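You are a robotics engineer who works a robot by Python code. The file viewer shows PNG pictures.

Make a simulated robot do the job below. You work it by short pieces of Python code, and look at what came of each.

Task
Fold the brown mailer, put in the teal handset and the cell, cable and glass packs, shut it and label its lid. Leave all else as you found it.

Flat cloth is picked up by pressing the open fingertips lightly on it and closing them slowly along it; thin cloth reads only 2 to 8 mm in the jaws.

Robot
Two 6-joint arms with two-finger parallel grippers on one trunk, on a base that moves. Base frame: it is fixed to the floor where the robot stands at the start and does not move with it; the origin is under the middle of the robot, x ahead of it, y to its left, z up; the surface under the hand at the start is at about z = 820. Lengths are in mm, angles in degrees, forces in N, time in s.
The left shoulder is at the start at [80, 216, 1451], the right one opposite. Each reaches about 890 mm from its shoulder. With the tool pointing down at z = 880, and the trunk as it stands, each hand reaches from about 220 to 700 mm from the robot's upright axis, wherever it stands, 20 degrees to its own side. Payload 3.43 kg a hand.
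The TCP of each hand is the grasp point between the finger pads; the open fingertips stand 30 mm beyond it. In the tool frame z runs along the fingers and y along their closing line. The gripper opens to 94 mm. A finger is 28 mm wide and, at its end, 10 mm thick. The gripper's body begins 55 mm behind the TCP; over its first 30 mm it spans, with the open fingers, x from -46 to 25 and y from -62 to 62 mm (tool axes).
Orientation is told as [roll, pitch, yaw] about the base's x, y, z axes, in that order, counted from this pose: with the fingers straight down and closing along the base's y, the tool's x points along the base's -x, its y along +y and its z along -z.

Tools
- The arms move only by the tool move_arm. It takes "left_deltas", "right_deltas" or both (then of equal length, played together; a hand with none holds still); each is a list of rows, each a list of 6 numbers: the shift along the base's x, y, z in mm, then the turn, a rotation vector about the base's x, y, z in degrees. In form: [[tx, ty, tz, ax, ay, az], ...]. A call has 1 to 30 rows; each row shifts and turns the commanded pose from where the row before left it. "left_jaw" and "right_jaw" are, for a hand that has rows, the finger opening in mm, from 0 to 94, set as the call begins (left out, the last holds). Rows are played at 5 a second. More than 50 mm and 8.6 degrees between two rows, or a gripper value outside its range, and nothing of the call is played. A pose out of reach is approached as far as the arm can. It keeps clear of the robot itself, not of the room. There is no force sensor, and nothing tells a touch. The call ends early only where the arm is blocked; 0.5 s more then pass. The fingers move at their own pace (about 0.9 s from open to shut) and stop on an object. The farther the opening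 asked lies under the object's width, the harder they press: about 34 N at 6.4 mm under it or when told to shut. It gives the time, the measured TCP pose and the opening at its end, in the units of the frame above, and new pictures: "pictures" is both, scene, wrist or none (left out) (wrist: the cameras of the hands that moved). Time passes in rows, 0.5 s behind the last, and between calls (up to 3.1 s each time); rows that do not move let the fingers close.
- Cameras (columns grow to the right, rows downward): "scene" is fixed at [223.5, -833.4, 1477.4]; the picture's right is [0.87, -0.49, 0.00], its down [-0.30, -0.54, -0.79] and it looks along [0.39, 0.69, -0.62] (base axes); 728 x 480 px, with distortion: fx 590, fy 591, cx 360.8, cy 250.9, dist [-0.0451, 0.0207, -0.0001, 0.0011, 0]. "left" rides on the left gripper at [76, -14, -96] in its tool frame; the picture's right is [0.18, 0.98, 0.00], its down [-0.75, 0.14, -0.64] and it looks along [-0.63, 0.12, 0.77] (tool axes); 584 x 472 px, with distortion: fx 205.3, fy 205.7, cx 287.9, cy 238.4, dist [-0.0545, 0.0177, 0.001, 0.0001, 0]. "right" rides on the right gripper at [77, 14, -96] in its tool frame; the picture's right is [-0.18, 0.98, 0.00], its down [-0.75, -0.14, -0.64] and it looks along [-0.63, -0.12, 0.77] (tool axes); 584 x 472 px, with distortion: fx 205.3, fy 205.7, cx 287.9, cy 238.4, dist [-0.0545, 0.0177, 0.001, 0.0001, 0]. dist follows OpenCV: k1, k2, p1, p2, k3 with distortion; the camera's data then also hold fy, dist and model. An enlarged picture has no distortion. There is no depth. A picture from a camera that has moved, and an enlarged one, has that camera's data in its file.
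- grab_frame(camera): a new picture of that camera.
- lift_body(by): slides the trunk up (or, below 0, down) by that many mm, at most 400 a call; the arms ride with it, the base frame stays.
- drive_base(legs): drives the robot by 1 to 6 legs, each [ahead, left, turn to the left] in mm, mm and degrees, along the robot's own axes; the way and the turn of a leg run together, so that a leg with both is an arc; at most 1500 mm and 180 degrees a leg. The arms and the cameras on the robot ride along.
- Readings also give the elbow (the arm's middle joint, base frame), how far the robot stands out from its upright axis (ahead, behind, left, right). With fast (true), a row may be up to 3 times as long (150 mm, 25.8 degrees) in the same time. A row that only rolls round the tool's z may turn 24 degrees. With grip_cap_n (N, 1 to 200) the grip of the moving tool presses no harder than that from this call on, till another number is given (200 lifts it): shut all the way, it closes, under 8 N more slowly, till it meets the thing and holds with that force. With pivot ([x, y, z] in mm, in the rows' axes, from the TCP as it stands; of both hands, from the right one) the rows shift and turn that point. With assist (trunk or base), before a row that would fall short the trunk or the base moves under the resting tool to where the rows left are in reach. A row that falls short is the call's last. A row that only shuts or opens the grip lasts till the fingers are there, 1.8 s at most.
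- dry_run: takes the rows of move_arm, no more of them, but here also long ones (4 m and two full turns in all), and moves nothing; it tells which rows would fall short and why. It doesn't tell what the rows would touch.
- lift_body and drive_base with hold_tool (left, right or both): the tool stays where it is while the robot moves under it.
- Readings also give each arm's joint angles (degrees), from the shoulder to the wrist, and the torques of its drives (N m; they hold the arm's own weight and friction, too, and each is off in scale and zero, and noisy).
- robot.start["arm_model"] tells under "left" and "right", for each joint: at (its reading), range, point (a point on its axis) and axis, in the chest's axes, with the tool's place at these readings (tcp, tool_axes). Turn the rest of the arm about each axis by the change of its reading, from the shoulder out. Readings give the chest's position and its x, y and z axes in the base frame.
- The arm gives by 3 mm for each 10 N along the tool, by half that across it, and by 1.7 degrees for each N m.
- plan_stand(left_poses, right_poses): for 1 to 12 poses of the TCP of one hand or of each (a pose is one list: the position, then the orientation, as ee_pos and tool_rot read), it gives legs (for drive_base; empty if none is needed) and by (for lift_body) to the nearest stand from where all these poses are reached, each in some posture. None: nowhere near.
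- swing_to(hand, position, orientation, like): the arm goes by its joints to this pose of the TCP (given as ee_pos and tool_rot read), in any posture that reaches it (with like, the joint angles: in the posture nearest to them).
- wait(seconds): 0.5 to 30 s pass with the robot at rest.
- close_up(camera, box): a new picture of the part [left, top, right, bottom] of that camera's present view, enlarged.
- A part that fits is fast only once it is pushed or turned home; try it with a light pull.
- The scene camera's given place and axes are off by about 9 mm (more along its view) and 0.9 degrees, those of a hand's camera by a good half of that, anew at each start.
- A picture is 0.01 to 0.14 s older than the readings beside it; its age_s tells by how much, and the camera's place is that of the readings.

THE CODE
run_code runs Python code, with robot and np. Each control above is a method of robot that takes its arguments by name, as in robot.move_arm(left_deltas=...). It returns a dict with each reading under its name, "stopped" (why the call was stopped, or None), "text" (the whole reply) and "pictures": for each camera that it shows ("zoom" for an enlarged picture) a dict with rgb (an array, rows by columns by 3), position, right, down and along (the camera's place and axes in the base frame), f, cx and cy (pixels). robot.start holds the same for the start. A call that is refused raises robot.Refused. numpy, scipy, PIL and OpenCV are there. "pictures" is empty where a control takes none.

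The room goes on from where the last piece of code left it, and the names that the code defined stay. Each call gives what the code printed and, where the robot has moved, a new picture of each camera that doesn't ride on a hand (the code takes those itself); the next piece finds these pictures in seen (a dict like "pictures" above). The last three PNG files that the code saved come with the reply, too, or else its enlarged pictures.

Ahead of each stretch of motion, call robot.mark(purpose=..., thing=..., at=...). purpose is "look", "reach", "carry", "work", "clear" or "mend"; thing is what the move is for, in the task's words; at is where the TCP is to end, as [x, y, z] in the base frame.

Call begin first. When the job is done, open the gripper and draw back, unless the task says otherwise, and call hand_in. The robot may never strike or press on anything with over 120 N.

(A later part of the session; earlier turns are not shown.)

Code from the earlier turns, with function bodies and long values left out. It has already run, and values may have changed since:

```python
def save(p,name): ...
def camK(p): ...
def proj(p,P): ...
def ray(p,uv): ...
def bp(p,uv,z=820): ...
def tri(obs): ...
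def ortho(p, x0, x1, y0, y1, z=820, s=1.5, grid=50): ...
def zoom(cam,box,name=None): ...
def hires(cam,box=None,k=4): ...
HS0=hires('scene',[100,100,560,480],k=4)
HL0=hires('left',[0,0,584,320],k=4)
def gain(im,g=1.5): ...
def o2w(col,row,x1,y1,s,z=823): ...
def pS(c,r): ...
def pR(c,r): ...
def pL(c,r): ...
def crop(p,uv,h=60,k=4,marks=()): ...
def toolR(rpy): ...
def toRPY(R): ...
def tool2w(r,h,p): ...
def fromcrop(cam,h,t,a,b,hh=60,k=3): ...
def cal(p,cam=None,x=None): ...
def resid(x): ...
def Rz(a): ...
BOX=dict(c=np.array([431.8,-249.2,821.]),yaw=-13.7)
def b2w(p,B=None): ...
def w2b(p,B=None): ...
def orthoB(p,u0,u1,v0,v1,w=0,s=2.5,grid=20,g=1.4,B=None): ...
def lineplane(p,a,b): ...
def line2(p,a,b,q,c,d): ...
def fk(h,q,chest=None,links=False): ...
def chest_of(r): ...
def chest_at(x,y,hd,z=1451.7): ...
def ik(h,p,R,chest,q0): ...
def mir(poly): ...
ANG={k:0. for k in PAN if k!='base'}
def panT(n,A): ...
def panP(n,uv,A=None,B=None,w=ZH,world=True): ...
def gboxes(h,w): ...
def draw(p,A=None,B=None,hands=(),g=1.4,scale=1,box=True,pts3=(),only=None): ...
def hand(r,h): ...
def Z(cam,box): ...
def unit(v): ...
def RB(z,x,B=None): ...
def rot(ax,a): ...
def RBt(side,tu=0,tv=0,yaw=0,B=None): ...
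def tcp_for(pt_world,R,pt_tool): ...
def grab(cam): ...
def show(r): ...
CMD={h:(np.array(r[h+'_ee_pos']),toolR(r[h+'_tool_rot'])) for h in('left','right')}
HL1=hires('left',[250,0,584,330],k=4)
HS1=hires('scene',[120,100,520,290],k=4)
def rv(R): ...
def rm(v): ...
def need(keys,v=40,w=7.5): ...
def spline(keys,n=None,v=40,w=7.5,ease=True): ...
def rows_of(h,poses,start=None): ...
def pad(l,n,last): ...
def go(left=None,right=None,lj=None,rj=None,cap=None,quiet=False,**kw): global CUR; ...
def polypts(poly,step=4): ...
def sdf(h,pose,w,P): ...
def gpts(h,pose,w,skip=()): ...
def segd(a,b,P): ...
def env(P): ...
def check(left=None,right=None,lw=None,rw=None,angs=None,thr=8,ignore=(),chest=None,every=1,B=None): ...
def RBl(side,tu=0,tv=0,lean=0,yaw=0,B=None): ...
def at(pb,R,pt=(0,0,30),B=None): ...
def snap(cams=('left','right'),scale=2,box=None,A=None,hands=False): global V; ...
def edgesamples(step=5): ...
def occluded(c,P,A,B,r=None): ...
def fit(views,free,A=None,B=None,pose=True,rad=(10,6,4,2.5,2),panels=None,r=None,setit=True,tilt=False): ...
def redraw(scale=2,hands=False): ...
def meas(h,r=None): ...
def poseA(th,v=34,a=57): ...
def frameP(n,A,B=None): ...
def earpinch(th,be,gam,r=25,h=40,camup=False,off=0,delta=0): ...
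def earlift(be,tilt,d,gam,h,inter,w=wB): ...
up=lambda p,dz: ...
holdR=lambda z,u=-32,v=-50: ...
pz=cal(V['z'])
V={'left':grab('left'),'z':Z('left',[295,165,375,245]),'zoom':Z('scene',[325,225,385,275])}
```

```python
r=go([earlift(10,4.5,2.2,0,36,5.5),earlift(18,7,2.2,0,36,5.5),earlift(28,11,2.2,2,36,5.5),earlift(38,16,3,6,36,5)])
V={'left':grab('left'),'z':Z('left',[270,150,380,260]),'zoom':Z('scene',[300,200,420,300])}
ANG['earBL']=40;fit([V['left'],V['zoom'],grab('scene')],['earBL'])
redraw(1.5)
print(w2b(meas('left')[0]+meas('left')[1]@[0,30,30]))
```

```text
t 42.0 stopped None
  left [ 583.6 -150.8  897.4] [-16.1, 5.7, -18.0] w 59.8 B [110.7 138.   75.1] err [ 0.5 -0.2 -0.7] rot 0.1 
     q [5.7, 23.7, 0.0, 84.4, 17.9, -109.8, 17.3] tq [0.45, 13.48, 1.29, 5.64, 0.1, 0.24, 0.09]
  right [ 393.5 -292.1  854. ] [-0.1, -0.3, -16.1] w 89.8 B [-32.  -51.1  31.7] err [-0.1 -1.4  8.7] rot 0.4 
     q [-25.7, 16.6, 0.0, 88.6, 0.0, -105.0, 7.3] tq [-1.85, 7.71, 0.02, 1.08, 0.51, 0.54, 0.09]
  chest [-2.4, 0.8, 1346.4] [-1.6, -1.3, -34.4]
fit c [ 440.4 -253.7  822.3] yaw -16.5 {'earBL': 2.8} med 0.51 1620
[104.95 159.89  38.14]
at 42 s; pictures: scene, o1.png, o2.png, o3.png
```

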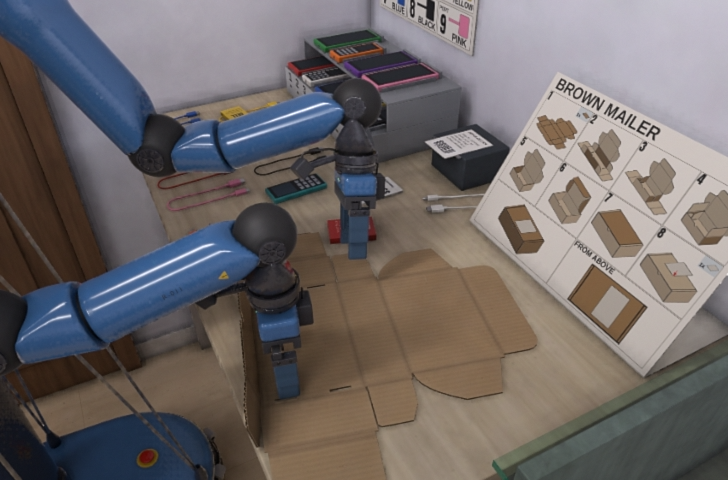

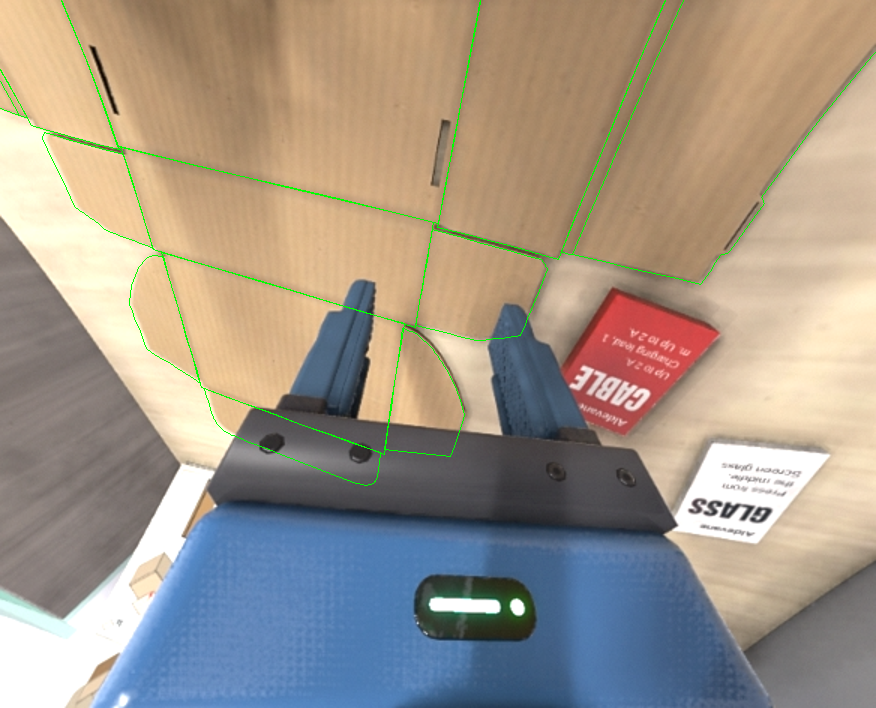

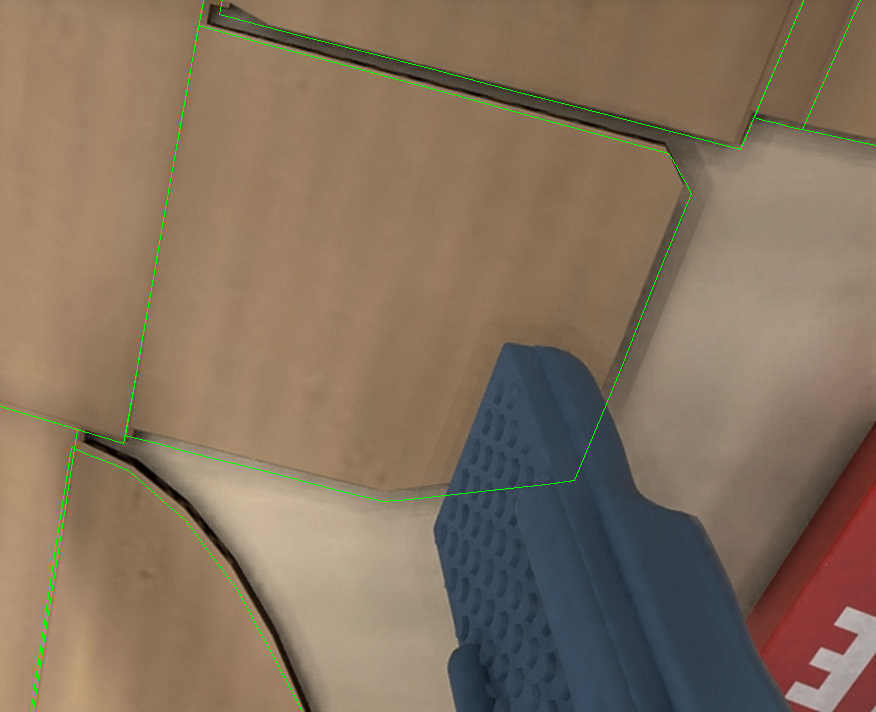

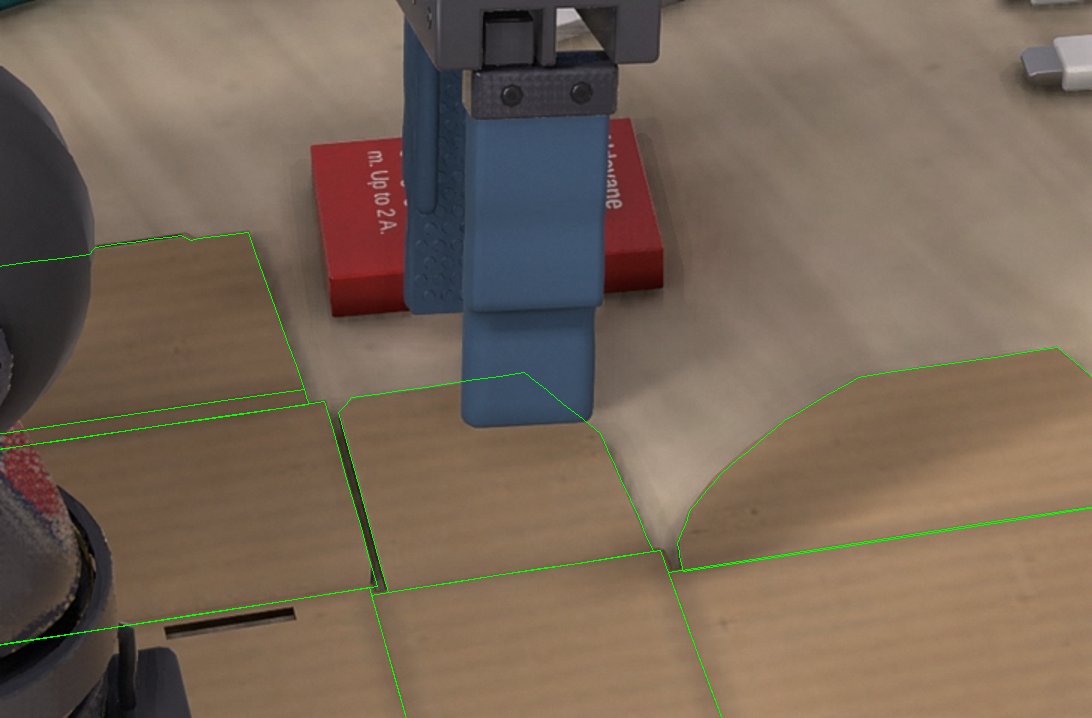

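```python
fit([V['left'],V['zoom'],V['z']],['earBL'],rad=(3,2,2))
def earlift2(be,tilt,zt,inter,gam=0,h=36):
    """zt: how far the pad's tip edge lies under the ear's edge, along the pad"""
    return earlift(be,tilt,zt,gam,h,inter)
b0=ANG['earBL']
pd=earlift(0,8,1.5,0,36,-5)
print(w2b(pd[0]+pd[1]@[0,30,30]))
robot.mark(purpose='mend',thing='brown mailer: left back ear',at=list(map(float,pd[0])))
r=go(spline([CMD['left'],up(earlift(0,10,1.5,0,36,-8),16),up(pd,3)],n=3)+[pd,earlift(0,8,1.5,0,36,-1),earlift(0,8,1.5,0,36,2.5)])
V={'left':grab('left'),'z':Z('left',[295,165,375,245]),'zoom':Z('scene',[325,225,385,275])}
redraw(1.5)
print(w2b(meas('left')[0]+meas('left')[1]@[0,30,30]))
```

```text
fit c [ 440.4 -253.5  822.3] yaw -16.4 {'earBL': 1.9} med 0.31 738
[107.   183.24  -2.93]
t 43.4 stopped None
  left [ 585.7 -138.6  854.7] [-7.3, 0.0, -16.3] w 60.3 B [107.  151.2  32.4] err [0.3 0.9 0.4] rot 0.7 
     q [3.1, 20.1, 0.0, 83.5, 7.2, -101.6, 16.4] tq [-1.86, 12.41, 1.29, 4.52, 0.64, 0.5, 0.2]
  right [ 393.5 -292.1  854. ] [-0.1, -0.3, -16.1] w 89.8 B [-34.1 -50.3  31.7] err [-0.1 -1.4  8.7] rot 0.4 
     q [-25.6, 16.6, 0.0, 88.6, 0.0, -104.9, 7.3] tq [-2.6, 7.58, -0.21, 1.25, 0.8, 0.45, 0.08]
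  chest [-2.6, 1.2, 1346.4] [-1.5, -1.2, -34.4]
[106.96 177.18  -1.17]
at 43 s; pictures: scene, o1.png, o2.png, o3.png
```

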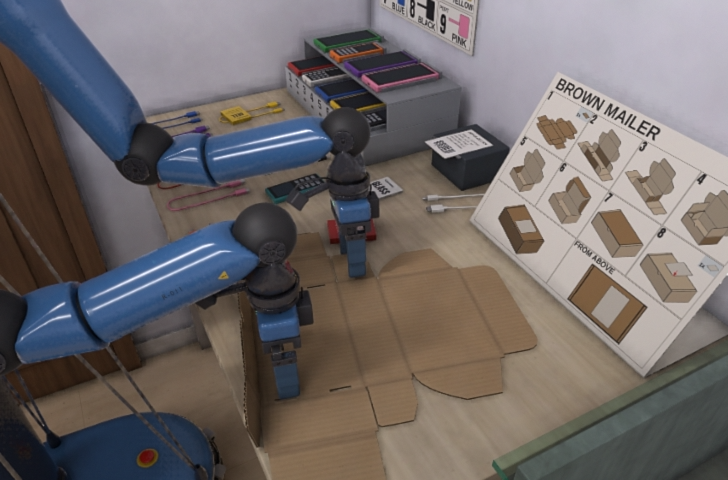

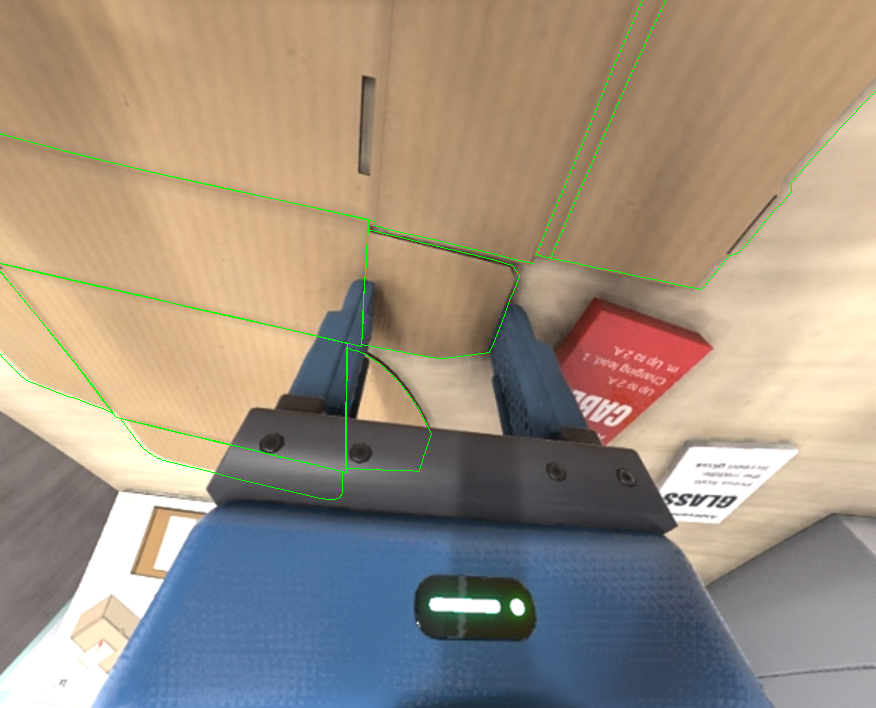

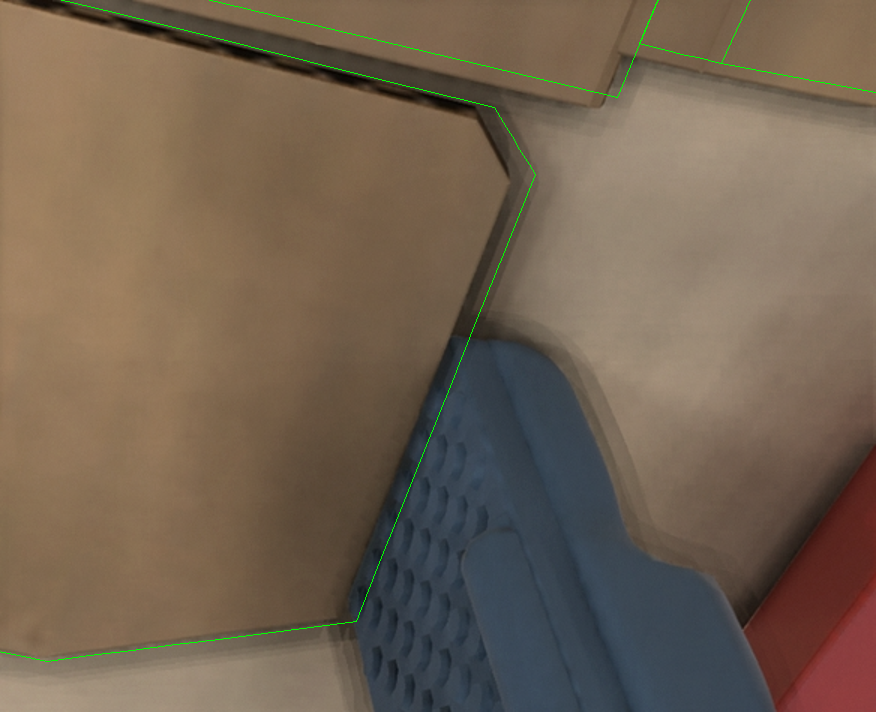

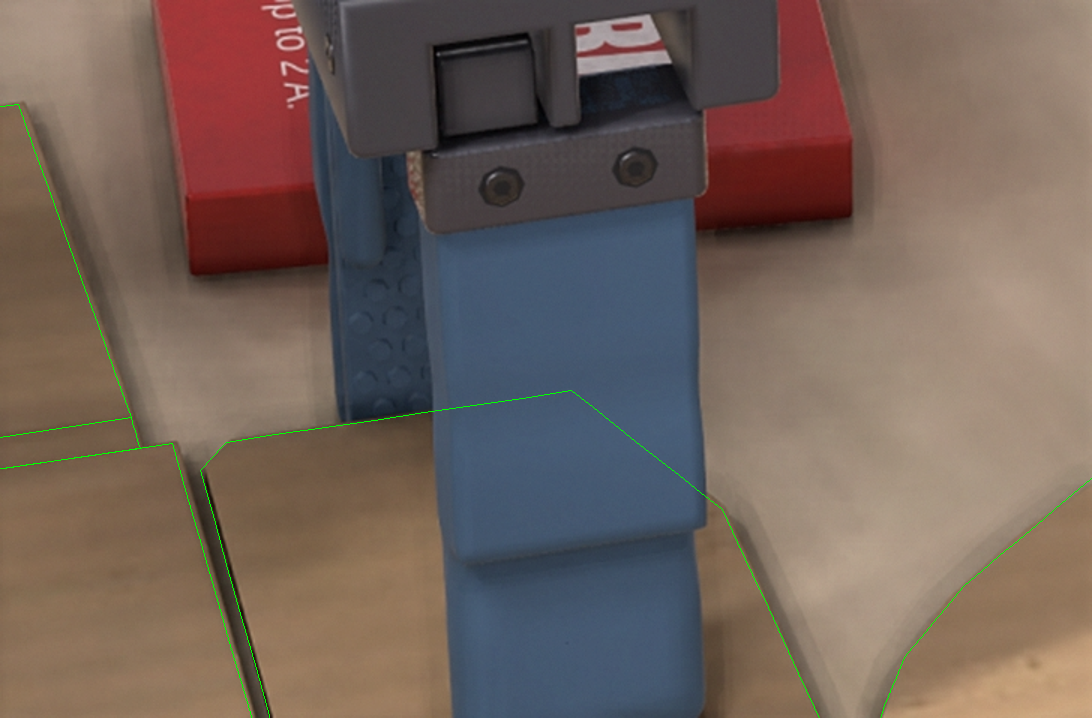

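```python
robot.mark(purpose='work',thing='brown mailer: back wall, by its left ear',at=list(map(float,earlift(28,30,8,4,36,3)[0])))
r=go([earlift(2.5,9,3.3,0,36,4),earlift(5,13,3.3,0,36,4),earlift(8,18,3.4,0,36,4),earlift(12,24,3.6,0,36,4),earlift(19,29,4.5,1,36,4),earlift(28,30,8,4,36,3)])
V={'left':grab('left'),'z':Z('left',[270,150,380,260]),'zoom':Z('scene',[300,190,420,290])}
ANG['earBL']=30;fit([V['left'],V['zoom'],grab('scene')],['earBL'])
redraw(1.5)
```

```text
t 45.0 stopped None
  left [ 588.4 -137.9  887.2] [-29.8, 3.4, -18.4] w 60.1 B [109.4 152.7  64.9] err [ 0.2 -0.4 -1.2] rot 0.3 
     q [12.5, 20.5, 0.0, 84.1, 31.0, -103.9, 12.2] tq [0.01, 13.64, 1.27, 5.37, 0.59, 0.41, 0.2]
  right [ 393.6 -292.1  854. ] [-0.1, -0.3, -16.1] w 89.8 B [-34.  -50.2  31.7] err [ 0.  -1.4  8.7] rot 0.4 
     q [-25.6, 16.6, 0.0, 88.6, 0.0, -105.0, 7.4] tq [-1.94, 7.59, -0.31, 0.59, 0.67, 0.52, 0.02]
  chest [-2.3, 0.9, 1346.4] [-1.6, -1.3, -34.4]
fit c [ 441.3 -253.9  822.3] yaw -16.4 {'earBL': 32.6} med 0.55 1721
at 45 s; pictures: scene, o1.png, o2.png, o3.png
```

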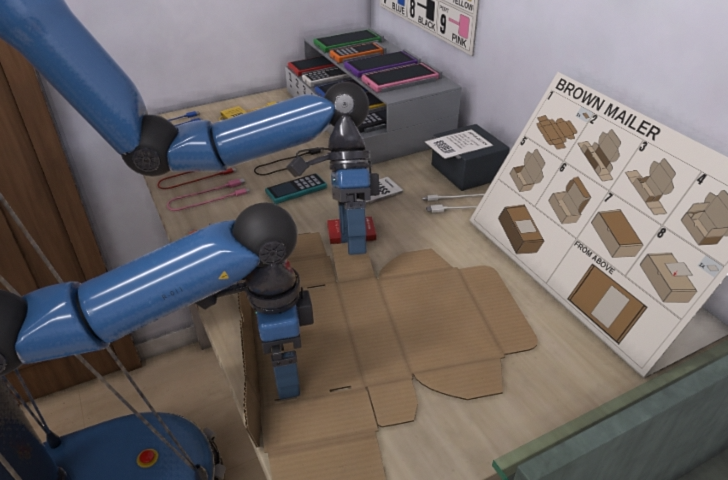

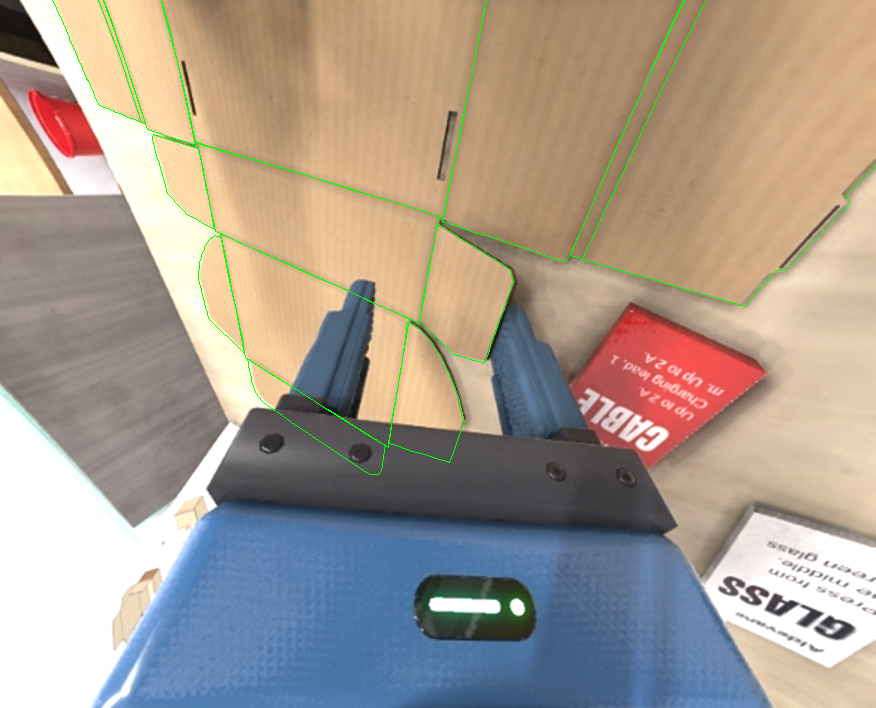

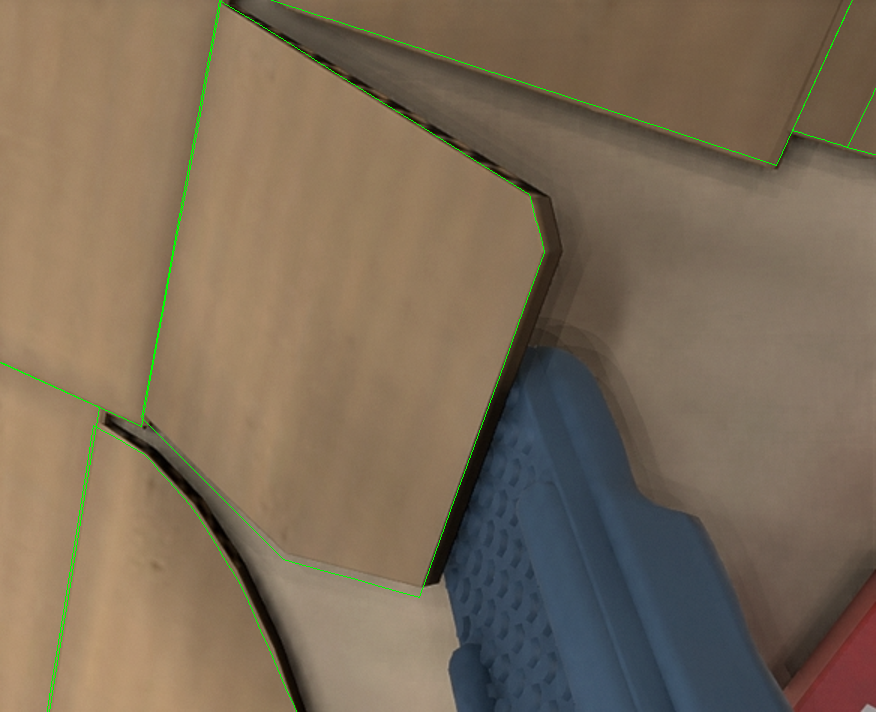

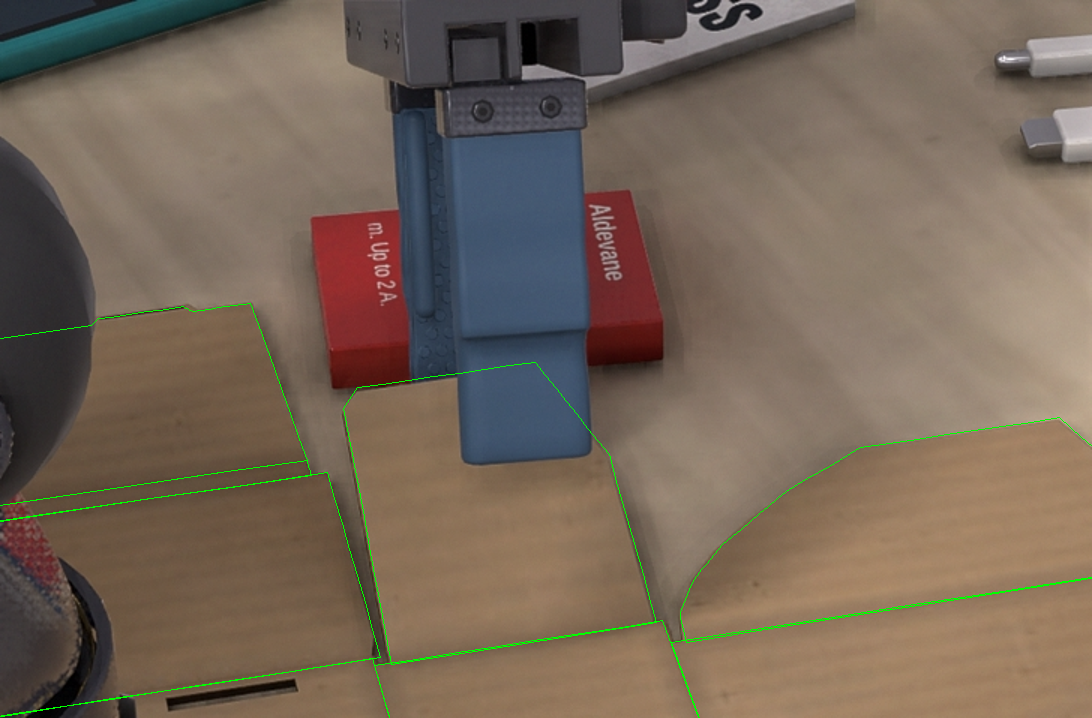

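```python
BOX['c'][:2]=[440.5,-253.3]
GAM,HT=28,45
Lp=spline([CMD['left'],earlift(44,30,17,13,39,1),earlift(55,30,31,22,43,0),earlift(60,30,43,GAM,HT,0)])
pp,A=earpinch(0,60,GAM,25,HT)
Lq=spline([Lp[-1],pp],n=4,ease=False)
check(Lp+Lq,lw=[60]*len(Lp)+[45,30,15,3],angs=[dict(ANG,earBL=b) for b in np.linspace(38,60,len(Lp))],ignore=('base','outR'),every=2)
r=go(Lp,quiet=True)
r=go(Lq+[pp],lj=0)
V={'left':grab('left'),'zoom':Z('scene',[300,190,420,290])}
ANG['earBL']=60;fit([V['left'],V['zoom'],grab('scene')],['earBL','back'])
redraw(1.5)
```

```text
0 |L J[  12   23   80   32 -106   12] earBL:tip 1.6 |R J[ -26   17   87    0 -104    7] table -4.5
 2 |L J[  10   34   62   33 -110   10] earBL:fin -3.1 |R J[ -26   17   87    0 -104    7] table -4.5
 4 |L J[   8   44   39   33 -107    5] earBL:fin 1.1 |R J[ -26   17   87    0 -104    7] table -4.5
 6 |L J[   9   44   38   32 -107    3] earBL:fin 0.5 |R J[ -26   17   87    0 -104    7] table -4.5
 8 |L J[  11   44   36   31 -106    1] earBL:fin 1.5 |R J[ -26   17   87    0 -104    7] table -4.5
t 47.9 stopped None
  left [ 604.3 -160.6  874.3] [-34.5, 23.6, -32.3] w 6.2 B [130.9 135.2  52. ] err [ 0.7 -0.8  8.4] rot 1.4 
     q [10.9, 44.1, 0.0, 37.0, 32.2, -107.1, 1.0] tq [1.38, 10.58, 1.35, 0.96, -1.94, 1.13, 0.56]
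  right [ 394.4 -289.5  852.9] [-0.1, -0.3, -16.2] w 89.7 B [-34.  -47.7  30.6] err [0.8 1.2 7.6] rot 0.4 
     q [-25.8, 16.6, 0.0, 88.4, 0.0, -104.8, 7.6] tq [0.47, 7.94, -0.17, 1.46, -0.16, 0.24, -0.03]
  chest [-2.7, 2.5, 1348.2] [-1.5, -1.4, -34.4]
fit c [ 440.6 -256.3  822.3] yaw -19.6 {'earBL': -303.0, 'back': -0.3} med 0.58 1643
at 48 s; pictures: scene, o1.png, o2.png
```

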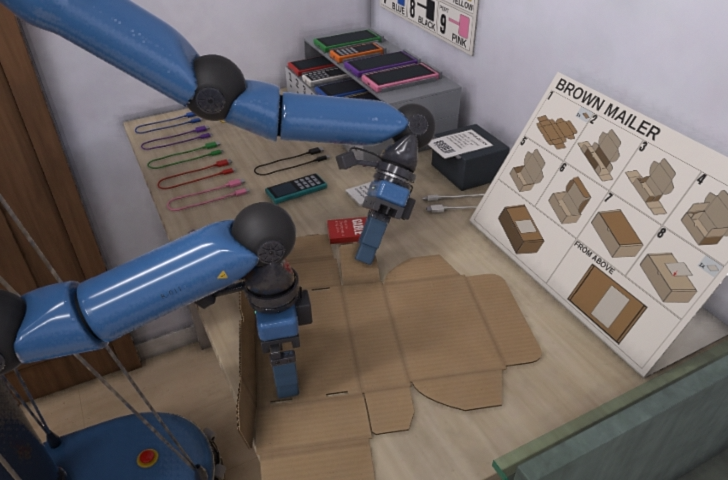

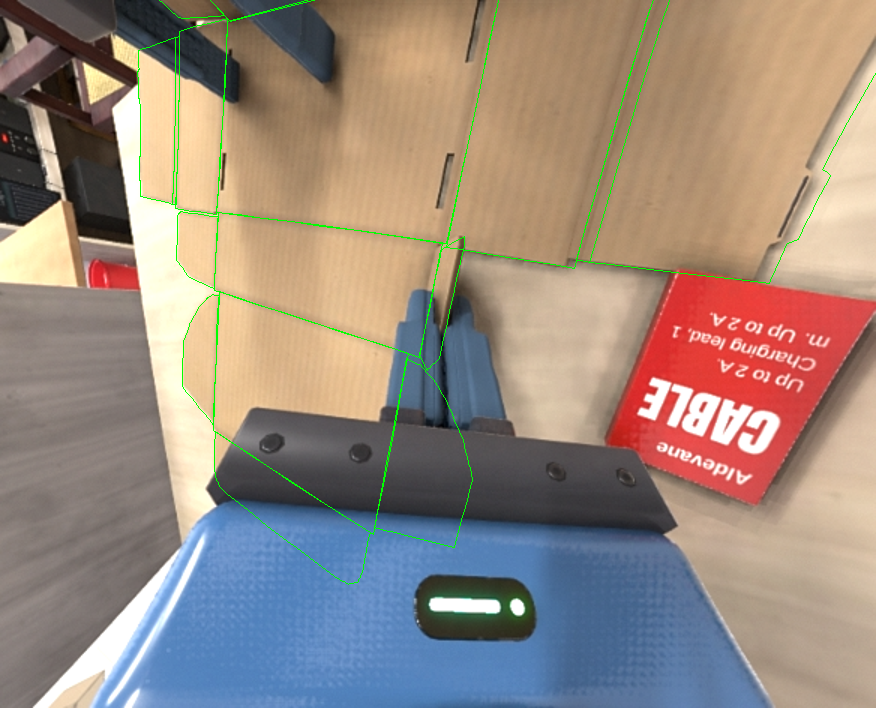

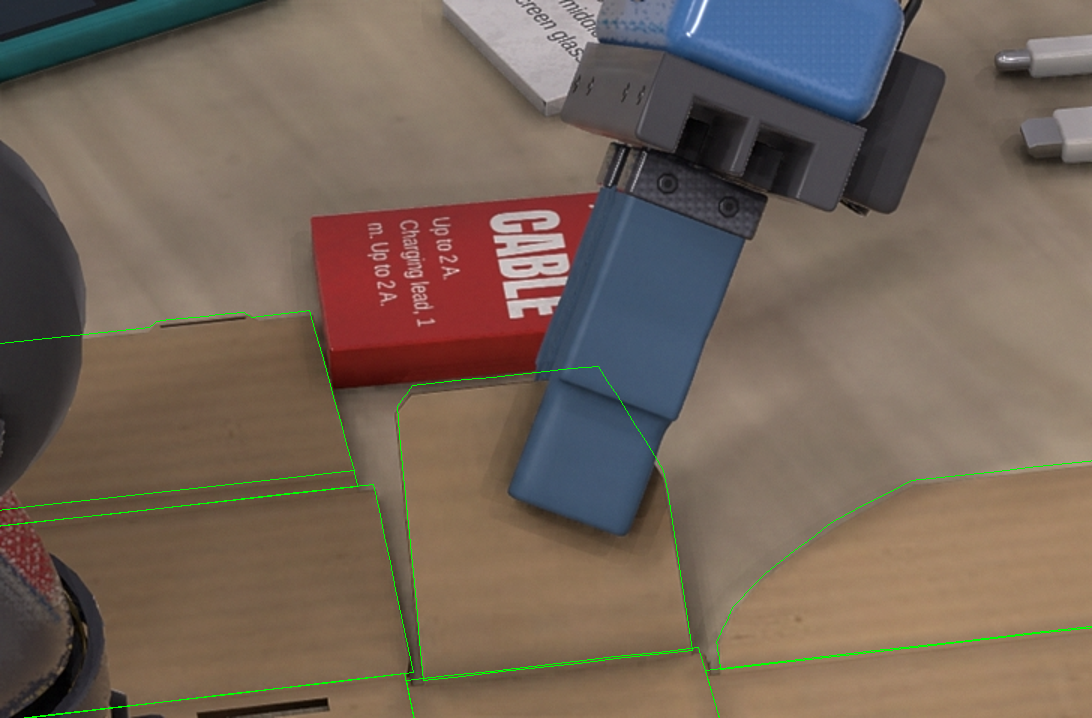

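```python
ANG['earBL']=57
pl=(CMD['left'][0]+[0.5,-0.5,8],CMD['left'][1])
r=go([pl],[up(CMD['right'],6)])
V={'left':grab('left'),'z':Z('left',[250,140,360,300]),'zoom':Z('scene',[280,190,480,330])}
fit([V['left'],V['zoom'],grab('scene')],['earBL'],rad=(5,3,2))
redraw(1.5)
def inpanel(n,P,A=None):
    R,t=panT(n,ANG if A is None else A);return (w2b(P)-t)@R
m=meas('left');print('tip in ear',inpanel('earBL',m[0]+m[1]@[0,0,30]),'axes',(frameP('earBL',ANG).T@m[1]).T)
```

```text
t 48.5 stopped None
  left [ 603.7 -161.9  873.6] [-33.6, 23.9, -31.5] w 6.2 B [121.9 143.8  51.3] err [-0.4 -1.6 -0.3] rot 0.4 
     q [10.7, 42.8, 0.0, 40.3, 31.9, -108.4, 2.7] tq [1.15, 16.9, 1.37, 3.99, -0.6, -0.15, 0.35]
  right [ 393.7 -289.9  854.1] [0.0, -0.2, -16.1] w 90.2 B [-32.9 -47.4  31.8] err [0.1 0.8 2.8] rot 0.3 
     q [-25.8, 16.5, 0.0, 89.0, 0.0, -105.3, 7.5] tq [1.04, 13.4, -0.32, 5.09, -0.14, 0.2, 0.02]
  chest [-0.5, 0.0, 1345.0] [-1.5, -1.3, -34.4]
fit c [ 440.1 -258.   822.3] yaw -19.7 {'earBL': 56.8} med 0.54 1811
tip in ear [108.2  146.97  -2.37] axes [[-0.9   0.44  0.06]
 [-0.05  0.05 -1.  ]
 [-0.44 -0.9  -0.02]]
at 49 s; pictures: scene, o1.png, o2.png, o3.png
```

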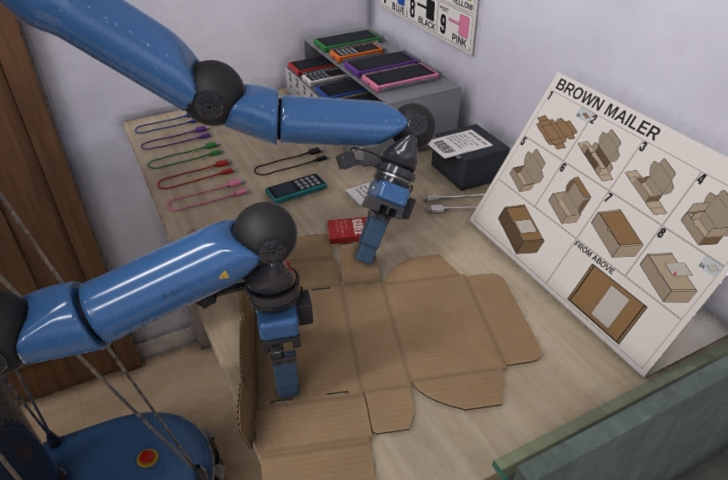

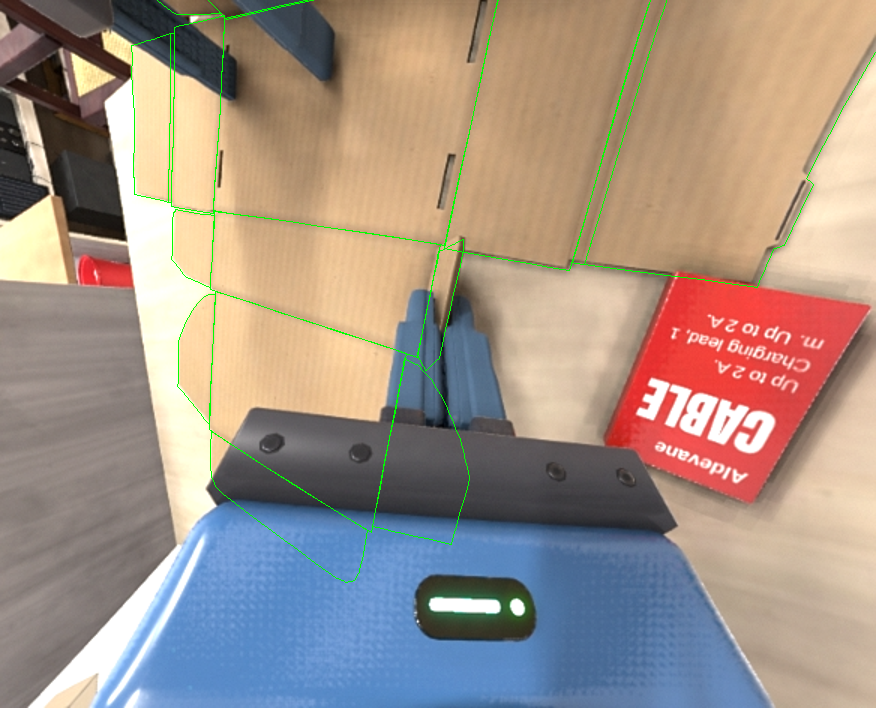

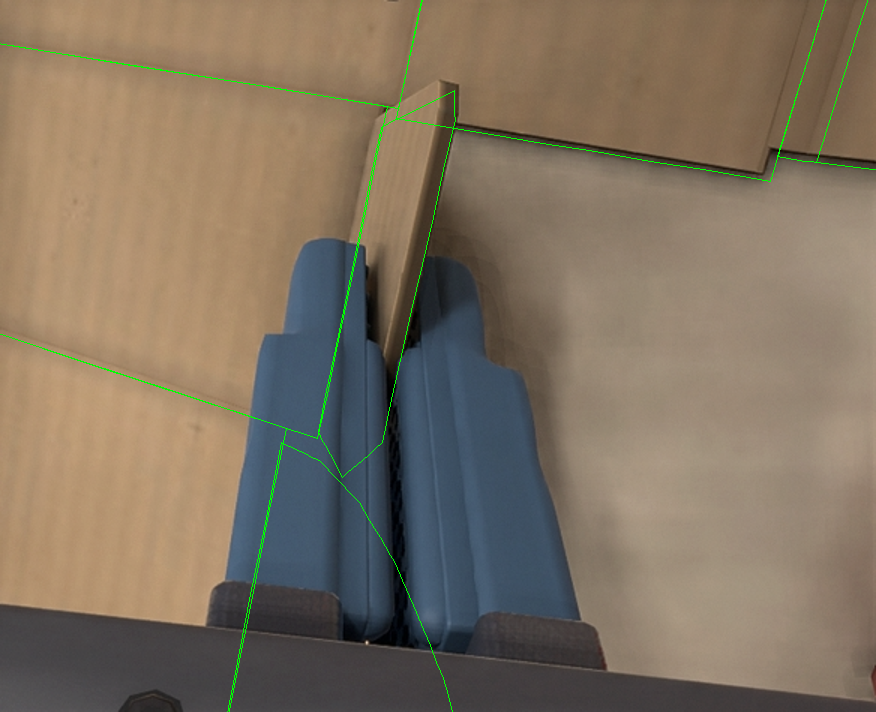

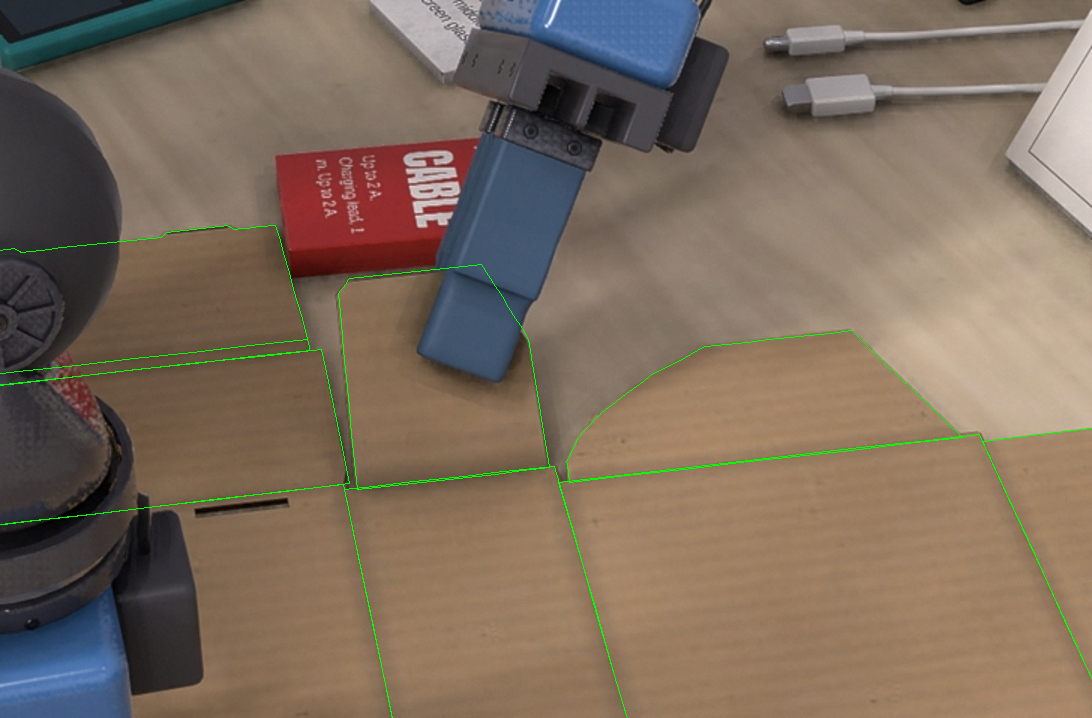

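```python
_gb=gboxes
def gboxes(h,w):
    b=_gb(h,w)
    for g in(1,-1):
        for xs in([-14,-9],[9,14]): b.append(('rib',xs,sorted([g*(w/2-2.7),g*w/2]),[-42,6]))
    return b
BOX['c'][:2]=[440.3,-257.3]
GAM,HT,RT=30,41,45
pp,A=earpinch(0,57,GAM,RT,HT)
print(pp[0]-CMD['left'][0],rv(pp[1]@CMD['left'][1].T))
robot.mark(purpose='mend',thing='brown mailer: grip on the left back ear',at=list(map(float,pp[0])))
r=go([CMD['left']]+spline([CMD['left'],pp],n=2),lj=12,quiet=True)
r=go([pp],lj=0)
V={'left':grab('left'),'z':Z('left',[250,140,360,300]),'zoom':Z('scene',[280,190,480,330])}
fit([V['left'],V['zoom'],grab('scene')],['earBL'],rad=(5,3,2))
redraw(1.5)
m=meas('left');print('tip in ear',inpanel('earBL',m[0]+m[1]@[0,0,30]),'axes',(frameP('earBL',ANG).T@m[1]).T)
```

```text
[5.78 0.32 6.96] [-2.32  2.55 -4.29]
t 51.1 stopped None
  left [ 609.4 -160.5  881.9] [-37.0, 24.9, -37.3] w 2.1 B [126.7 148.   59.6] err [-0.5 -0.6  1. ] rot 0.2 
     q [11.0, 49.8, 0.0, 26.5, 31.5, -106.6, -4.8] tq [0.91, 18.86, 1.31, 4.02, 0.08, -0.42, 0.11]
  right [ 393.8 -290.   854.1] [0.0, -0.2, -16.0] w 89.9 B [-32.8 -46.4  31.8] err [0.2 0.7 2.8] rot 0.2 
     q [-25.8, 16.4, 0.0, 88.9, 0.0, -105.2, 7.4] tq [-0.08, 12.86, -0.23, 4.9, -0.09, 0.15, 0.09]
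  chest [-0.5, 0.3, 1345.5] [-1.5, -1.2, -34.4]
fit c [ 439.9 -259.   822.3] yaw -19.6 {'earBL': 56.6} med 0.51 1857
tip in ear [111.39 157.1   -0.47] axes [[-0.87  0.5  -0.  ]
 [ 0.    0.   -1.  ]
 [-0.5  -0.87 -0.01]]
at 51 s; pictures: scene, o1.png, o2.png, o3.png
```

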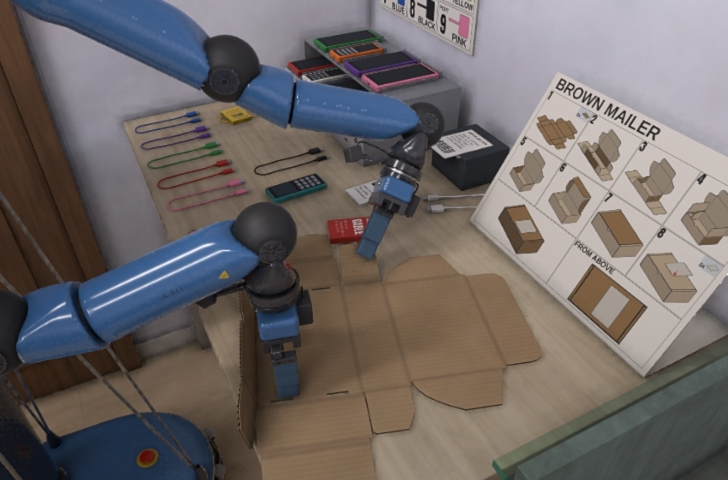

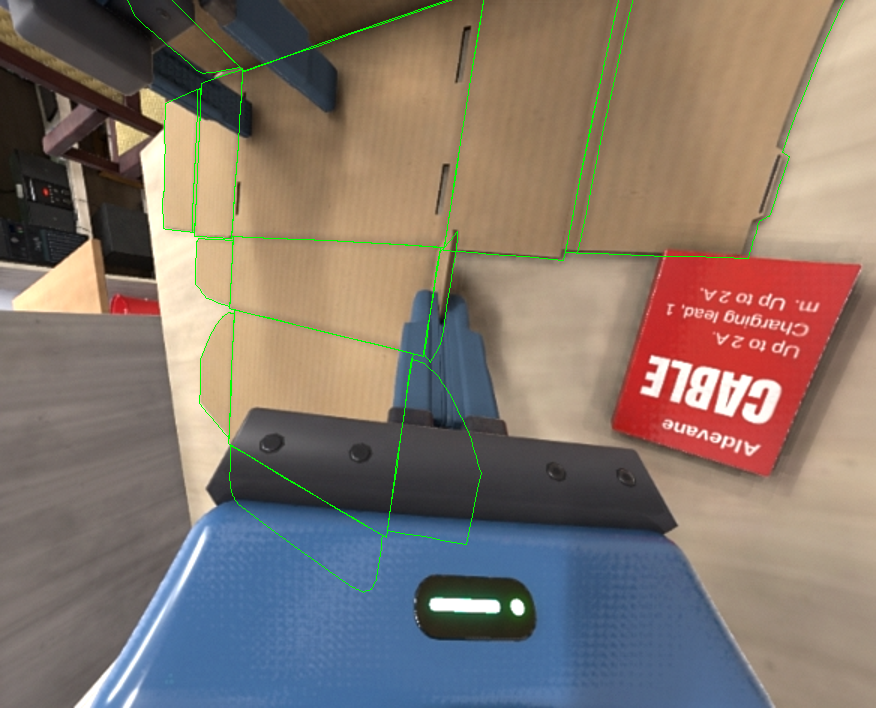

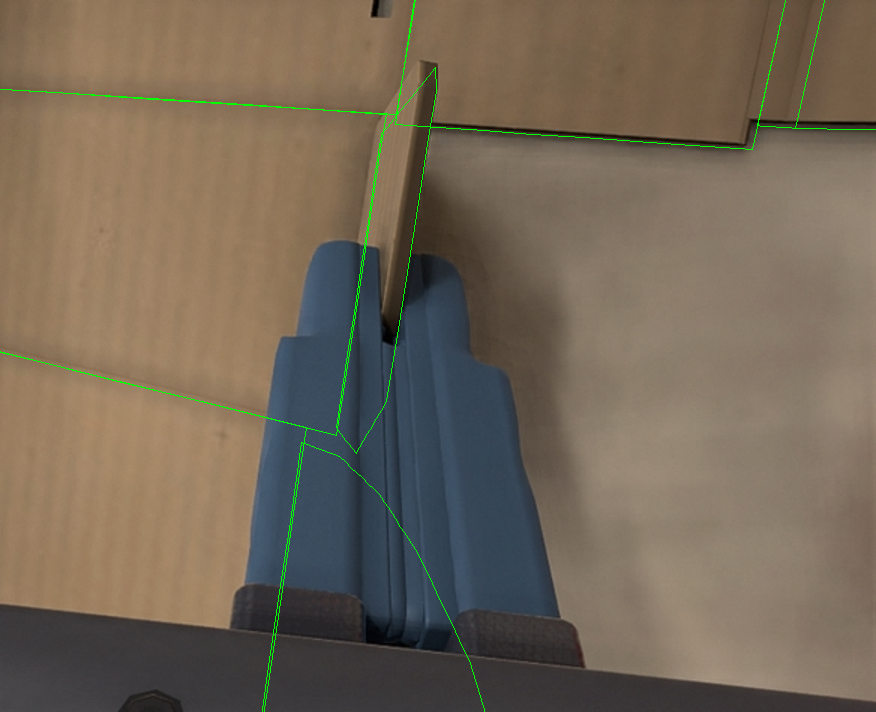

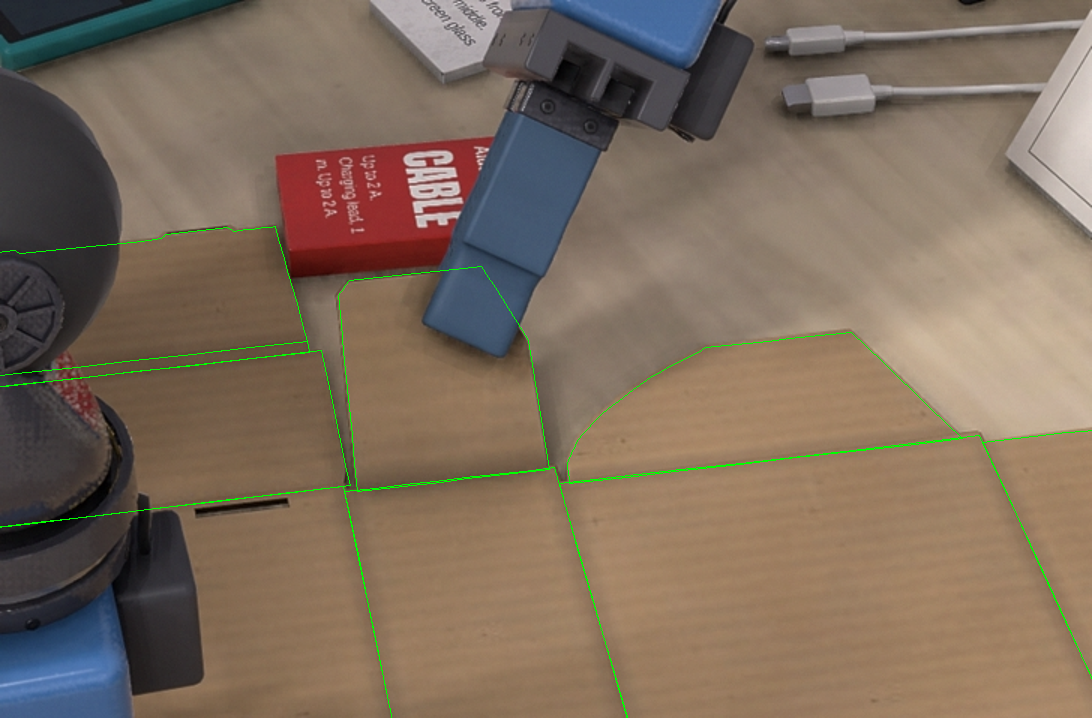

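```python
BOX['c'][:2]=[440.3,-257.3];BOX['yaw']=-19.7
bef=lambda t:float(np.interp(t,[0,10,25,40,55,70,85,95,110,125,137],[57,56,50,41,31,20,7,1,-2,-5,-10]))
ths=[2,6,12,18,24,30,36,42,48,54,60,66,72,78,84,89,92]
PS=[earpinch(t,bef(t),GAM,RT,HT) for t in ths]
check([p for p,a in PS],angs=[a for p,a in PS],lw=2,ignore=('earBL','base','outR'),thr=15,every=2)
print(max(np.linalg.norm(x[3:]) for x in rows_of('left',[p for p,a in PS])))
print(robot.dry_run(left_deltas=rows_of('left',[p for p,a in PS]))['text'])
```

```text
0 |L J[  11   46   36   32 -109   -3] |R J[ -26   17   89    0 -105    7] table 1.5
 2 |L J[  11   34   60   33 -112   -2] |R J[ -26   17   89    0 -105    7] table 1.5
 4 |L J[  13   26   76   36 -109   -7] |R J[ -26   17   89    0 -105    7] table 1.5
 6 |L J[  16   19   85   40 -104  -17] |R J[ -26   17   89    0 -105    7] table 1.5
 8 |L J[ 18  14  89  46 -99 -31] |R J[ -26   17   89    0 -105    7] table 1.5
10 |L J[ 21  11  89  51 -96 -47] |R J[ -26   17   89    0 -105    7] table 1.5
12 |L J[ 23  10  86  56 -95 -65] |R J[ -26   17   89    0 -105    7] table 1.5
14 |L J[ 25  12  82  60 -97 -83] table 13.6 |R J[ -26   17   89    0 -105    7] table 1.5
16 |L J[ 25  12  81  60 -97 -93] table 9.7 |R J[ -26   17   89    0 -105    7] table 1.5
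7.938216520490328
every row is in reach
at 51 s; pictures: scene
```

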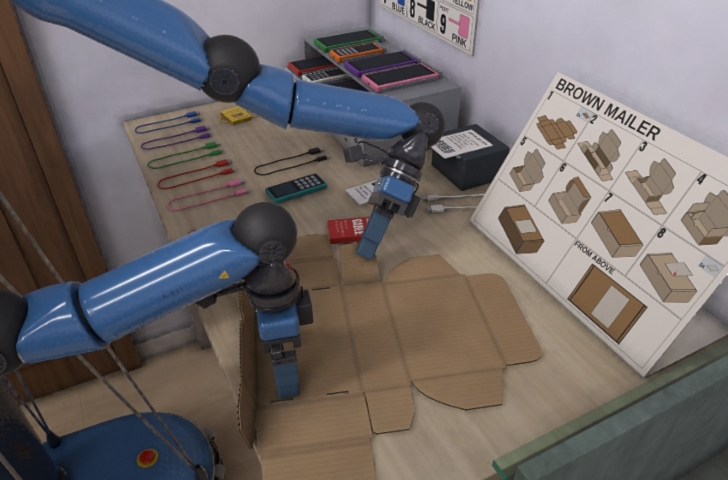

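```python
def tiles(views,c,z,half=70,s=3.2):
    return np.hstack([gain(ortho(cal(p),c[0]-half,c[0]+half,c[1]-half,c[1]+half,z=z,s=s,grid=20),1.3) for p in views])
save(np.vstack([tiles([HL0,HL1,HS1],(630,-55),837),tiles([HL0,HL1,HS1],(600,125),835)]),'o1.png')
save(np.vstack([tiles([HL0,HL1,HS0],(735,40),824),tiles([HL0,HL1,HS0],(605,505),832)]),'o2.png')
```

```text
at 51 s; pictures: o1.png, o2.png
```

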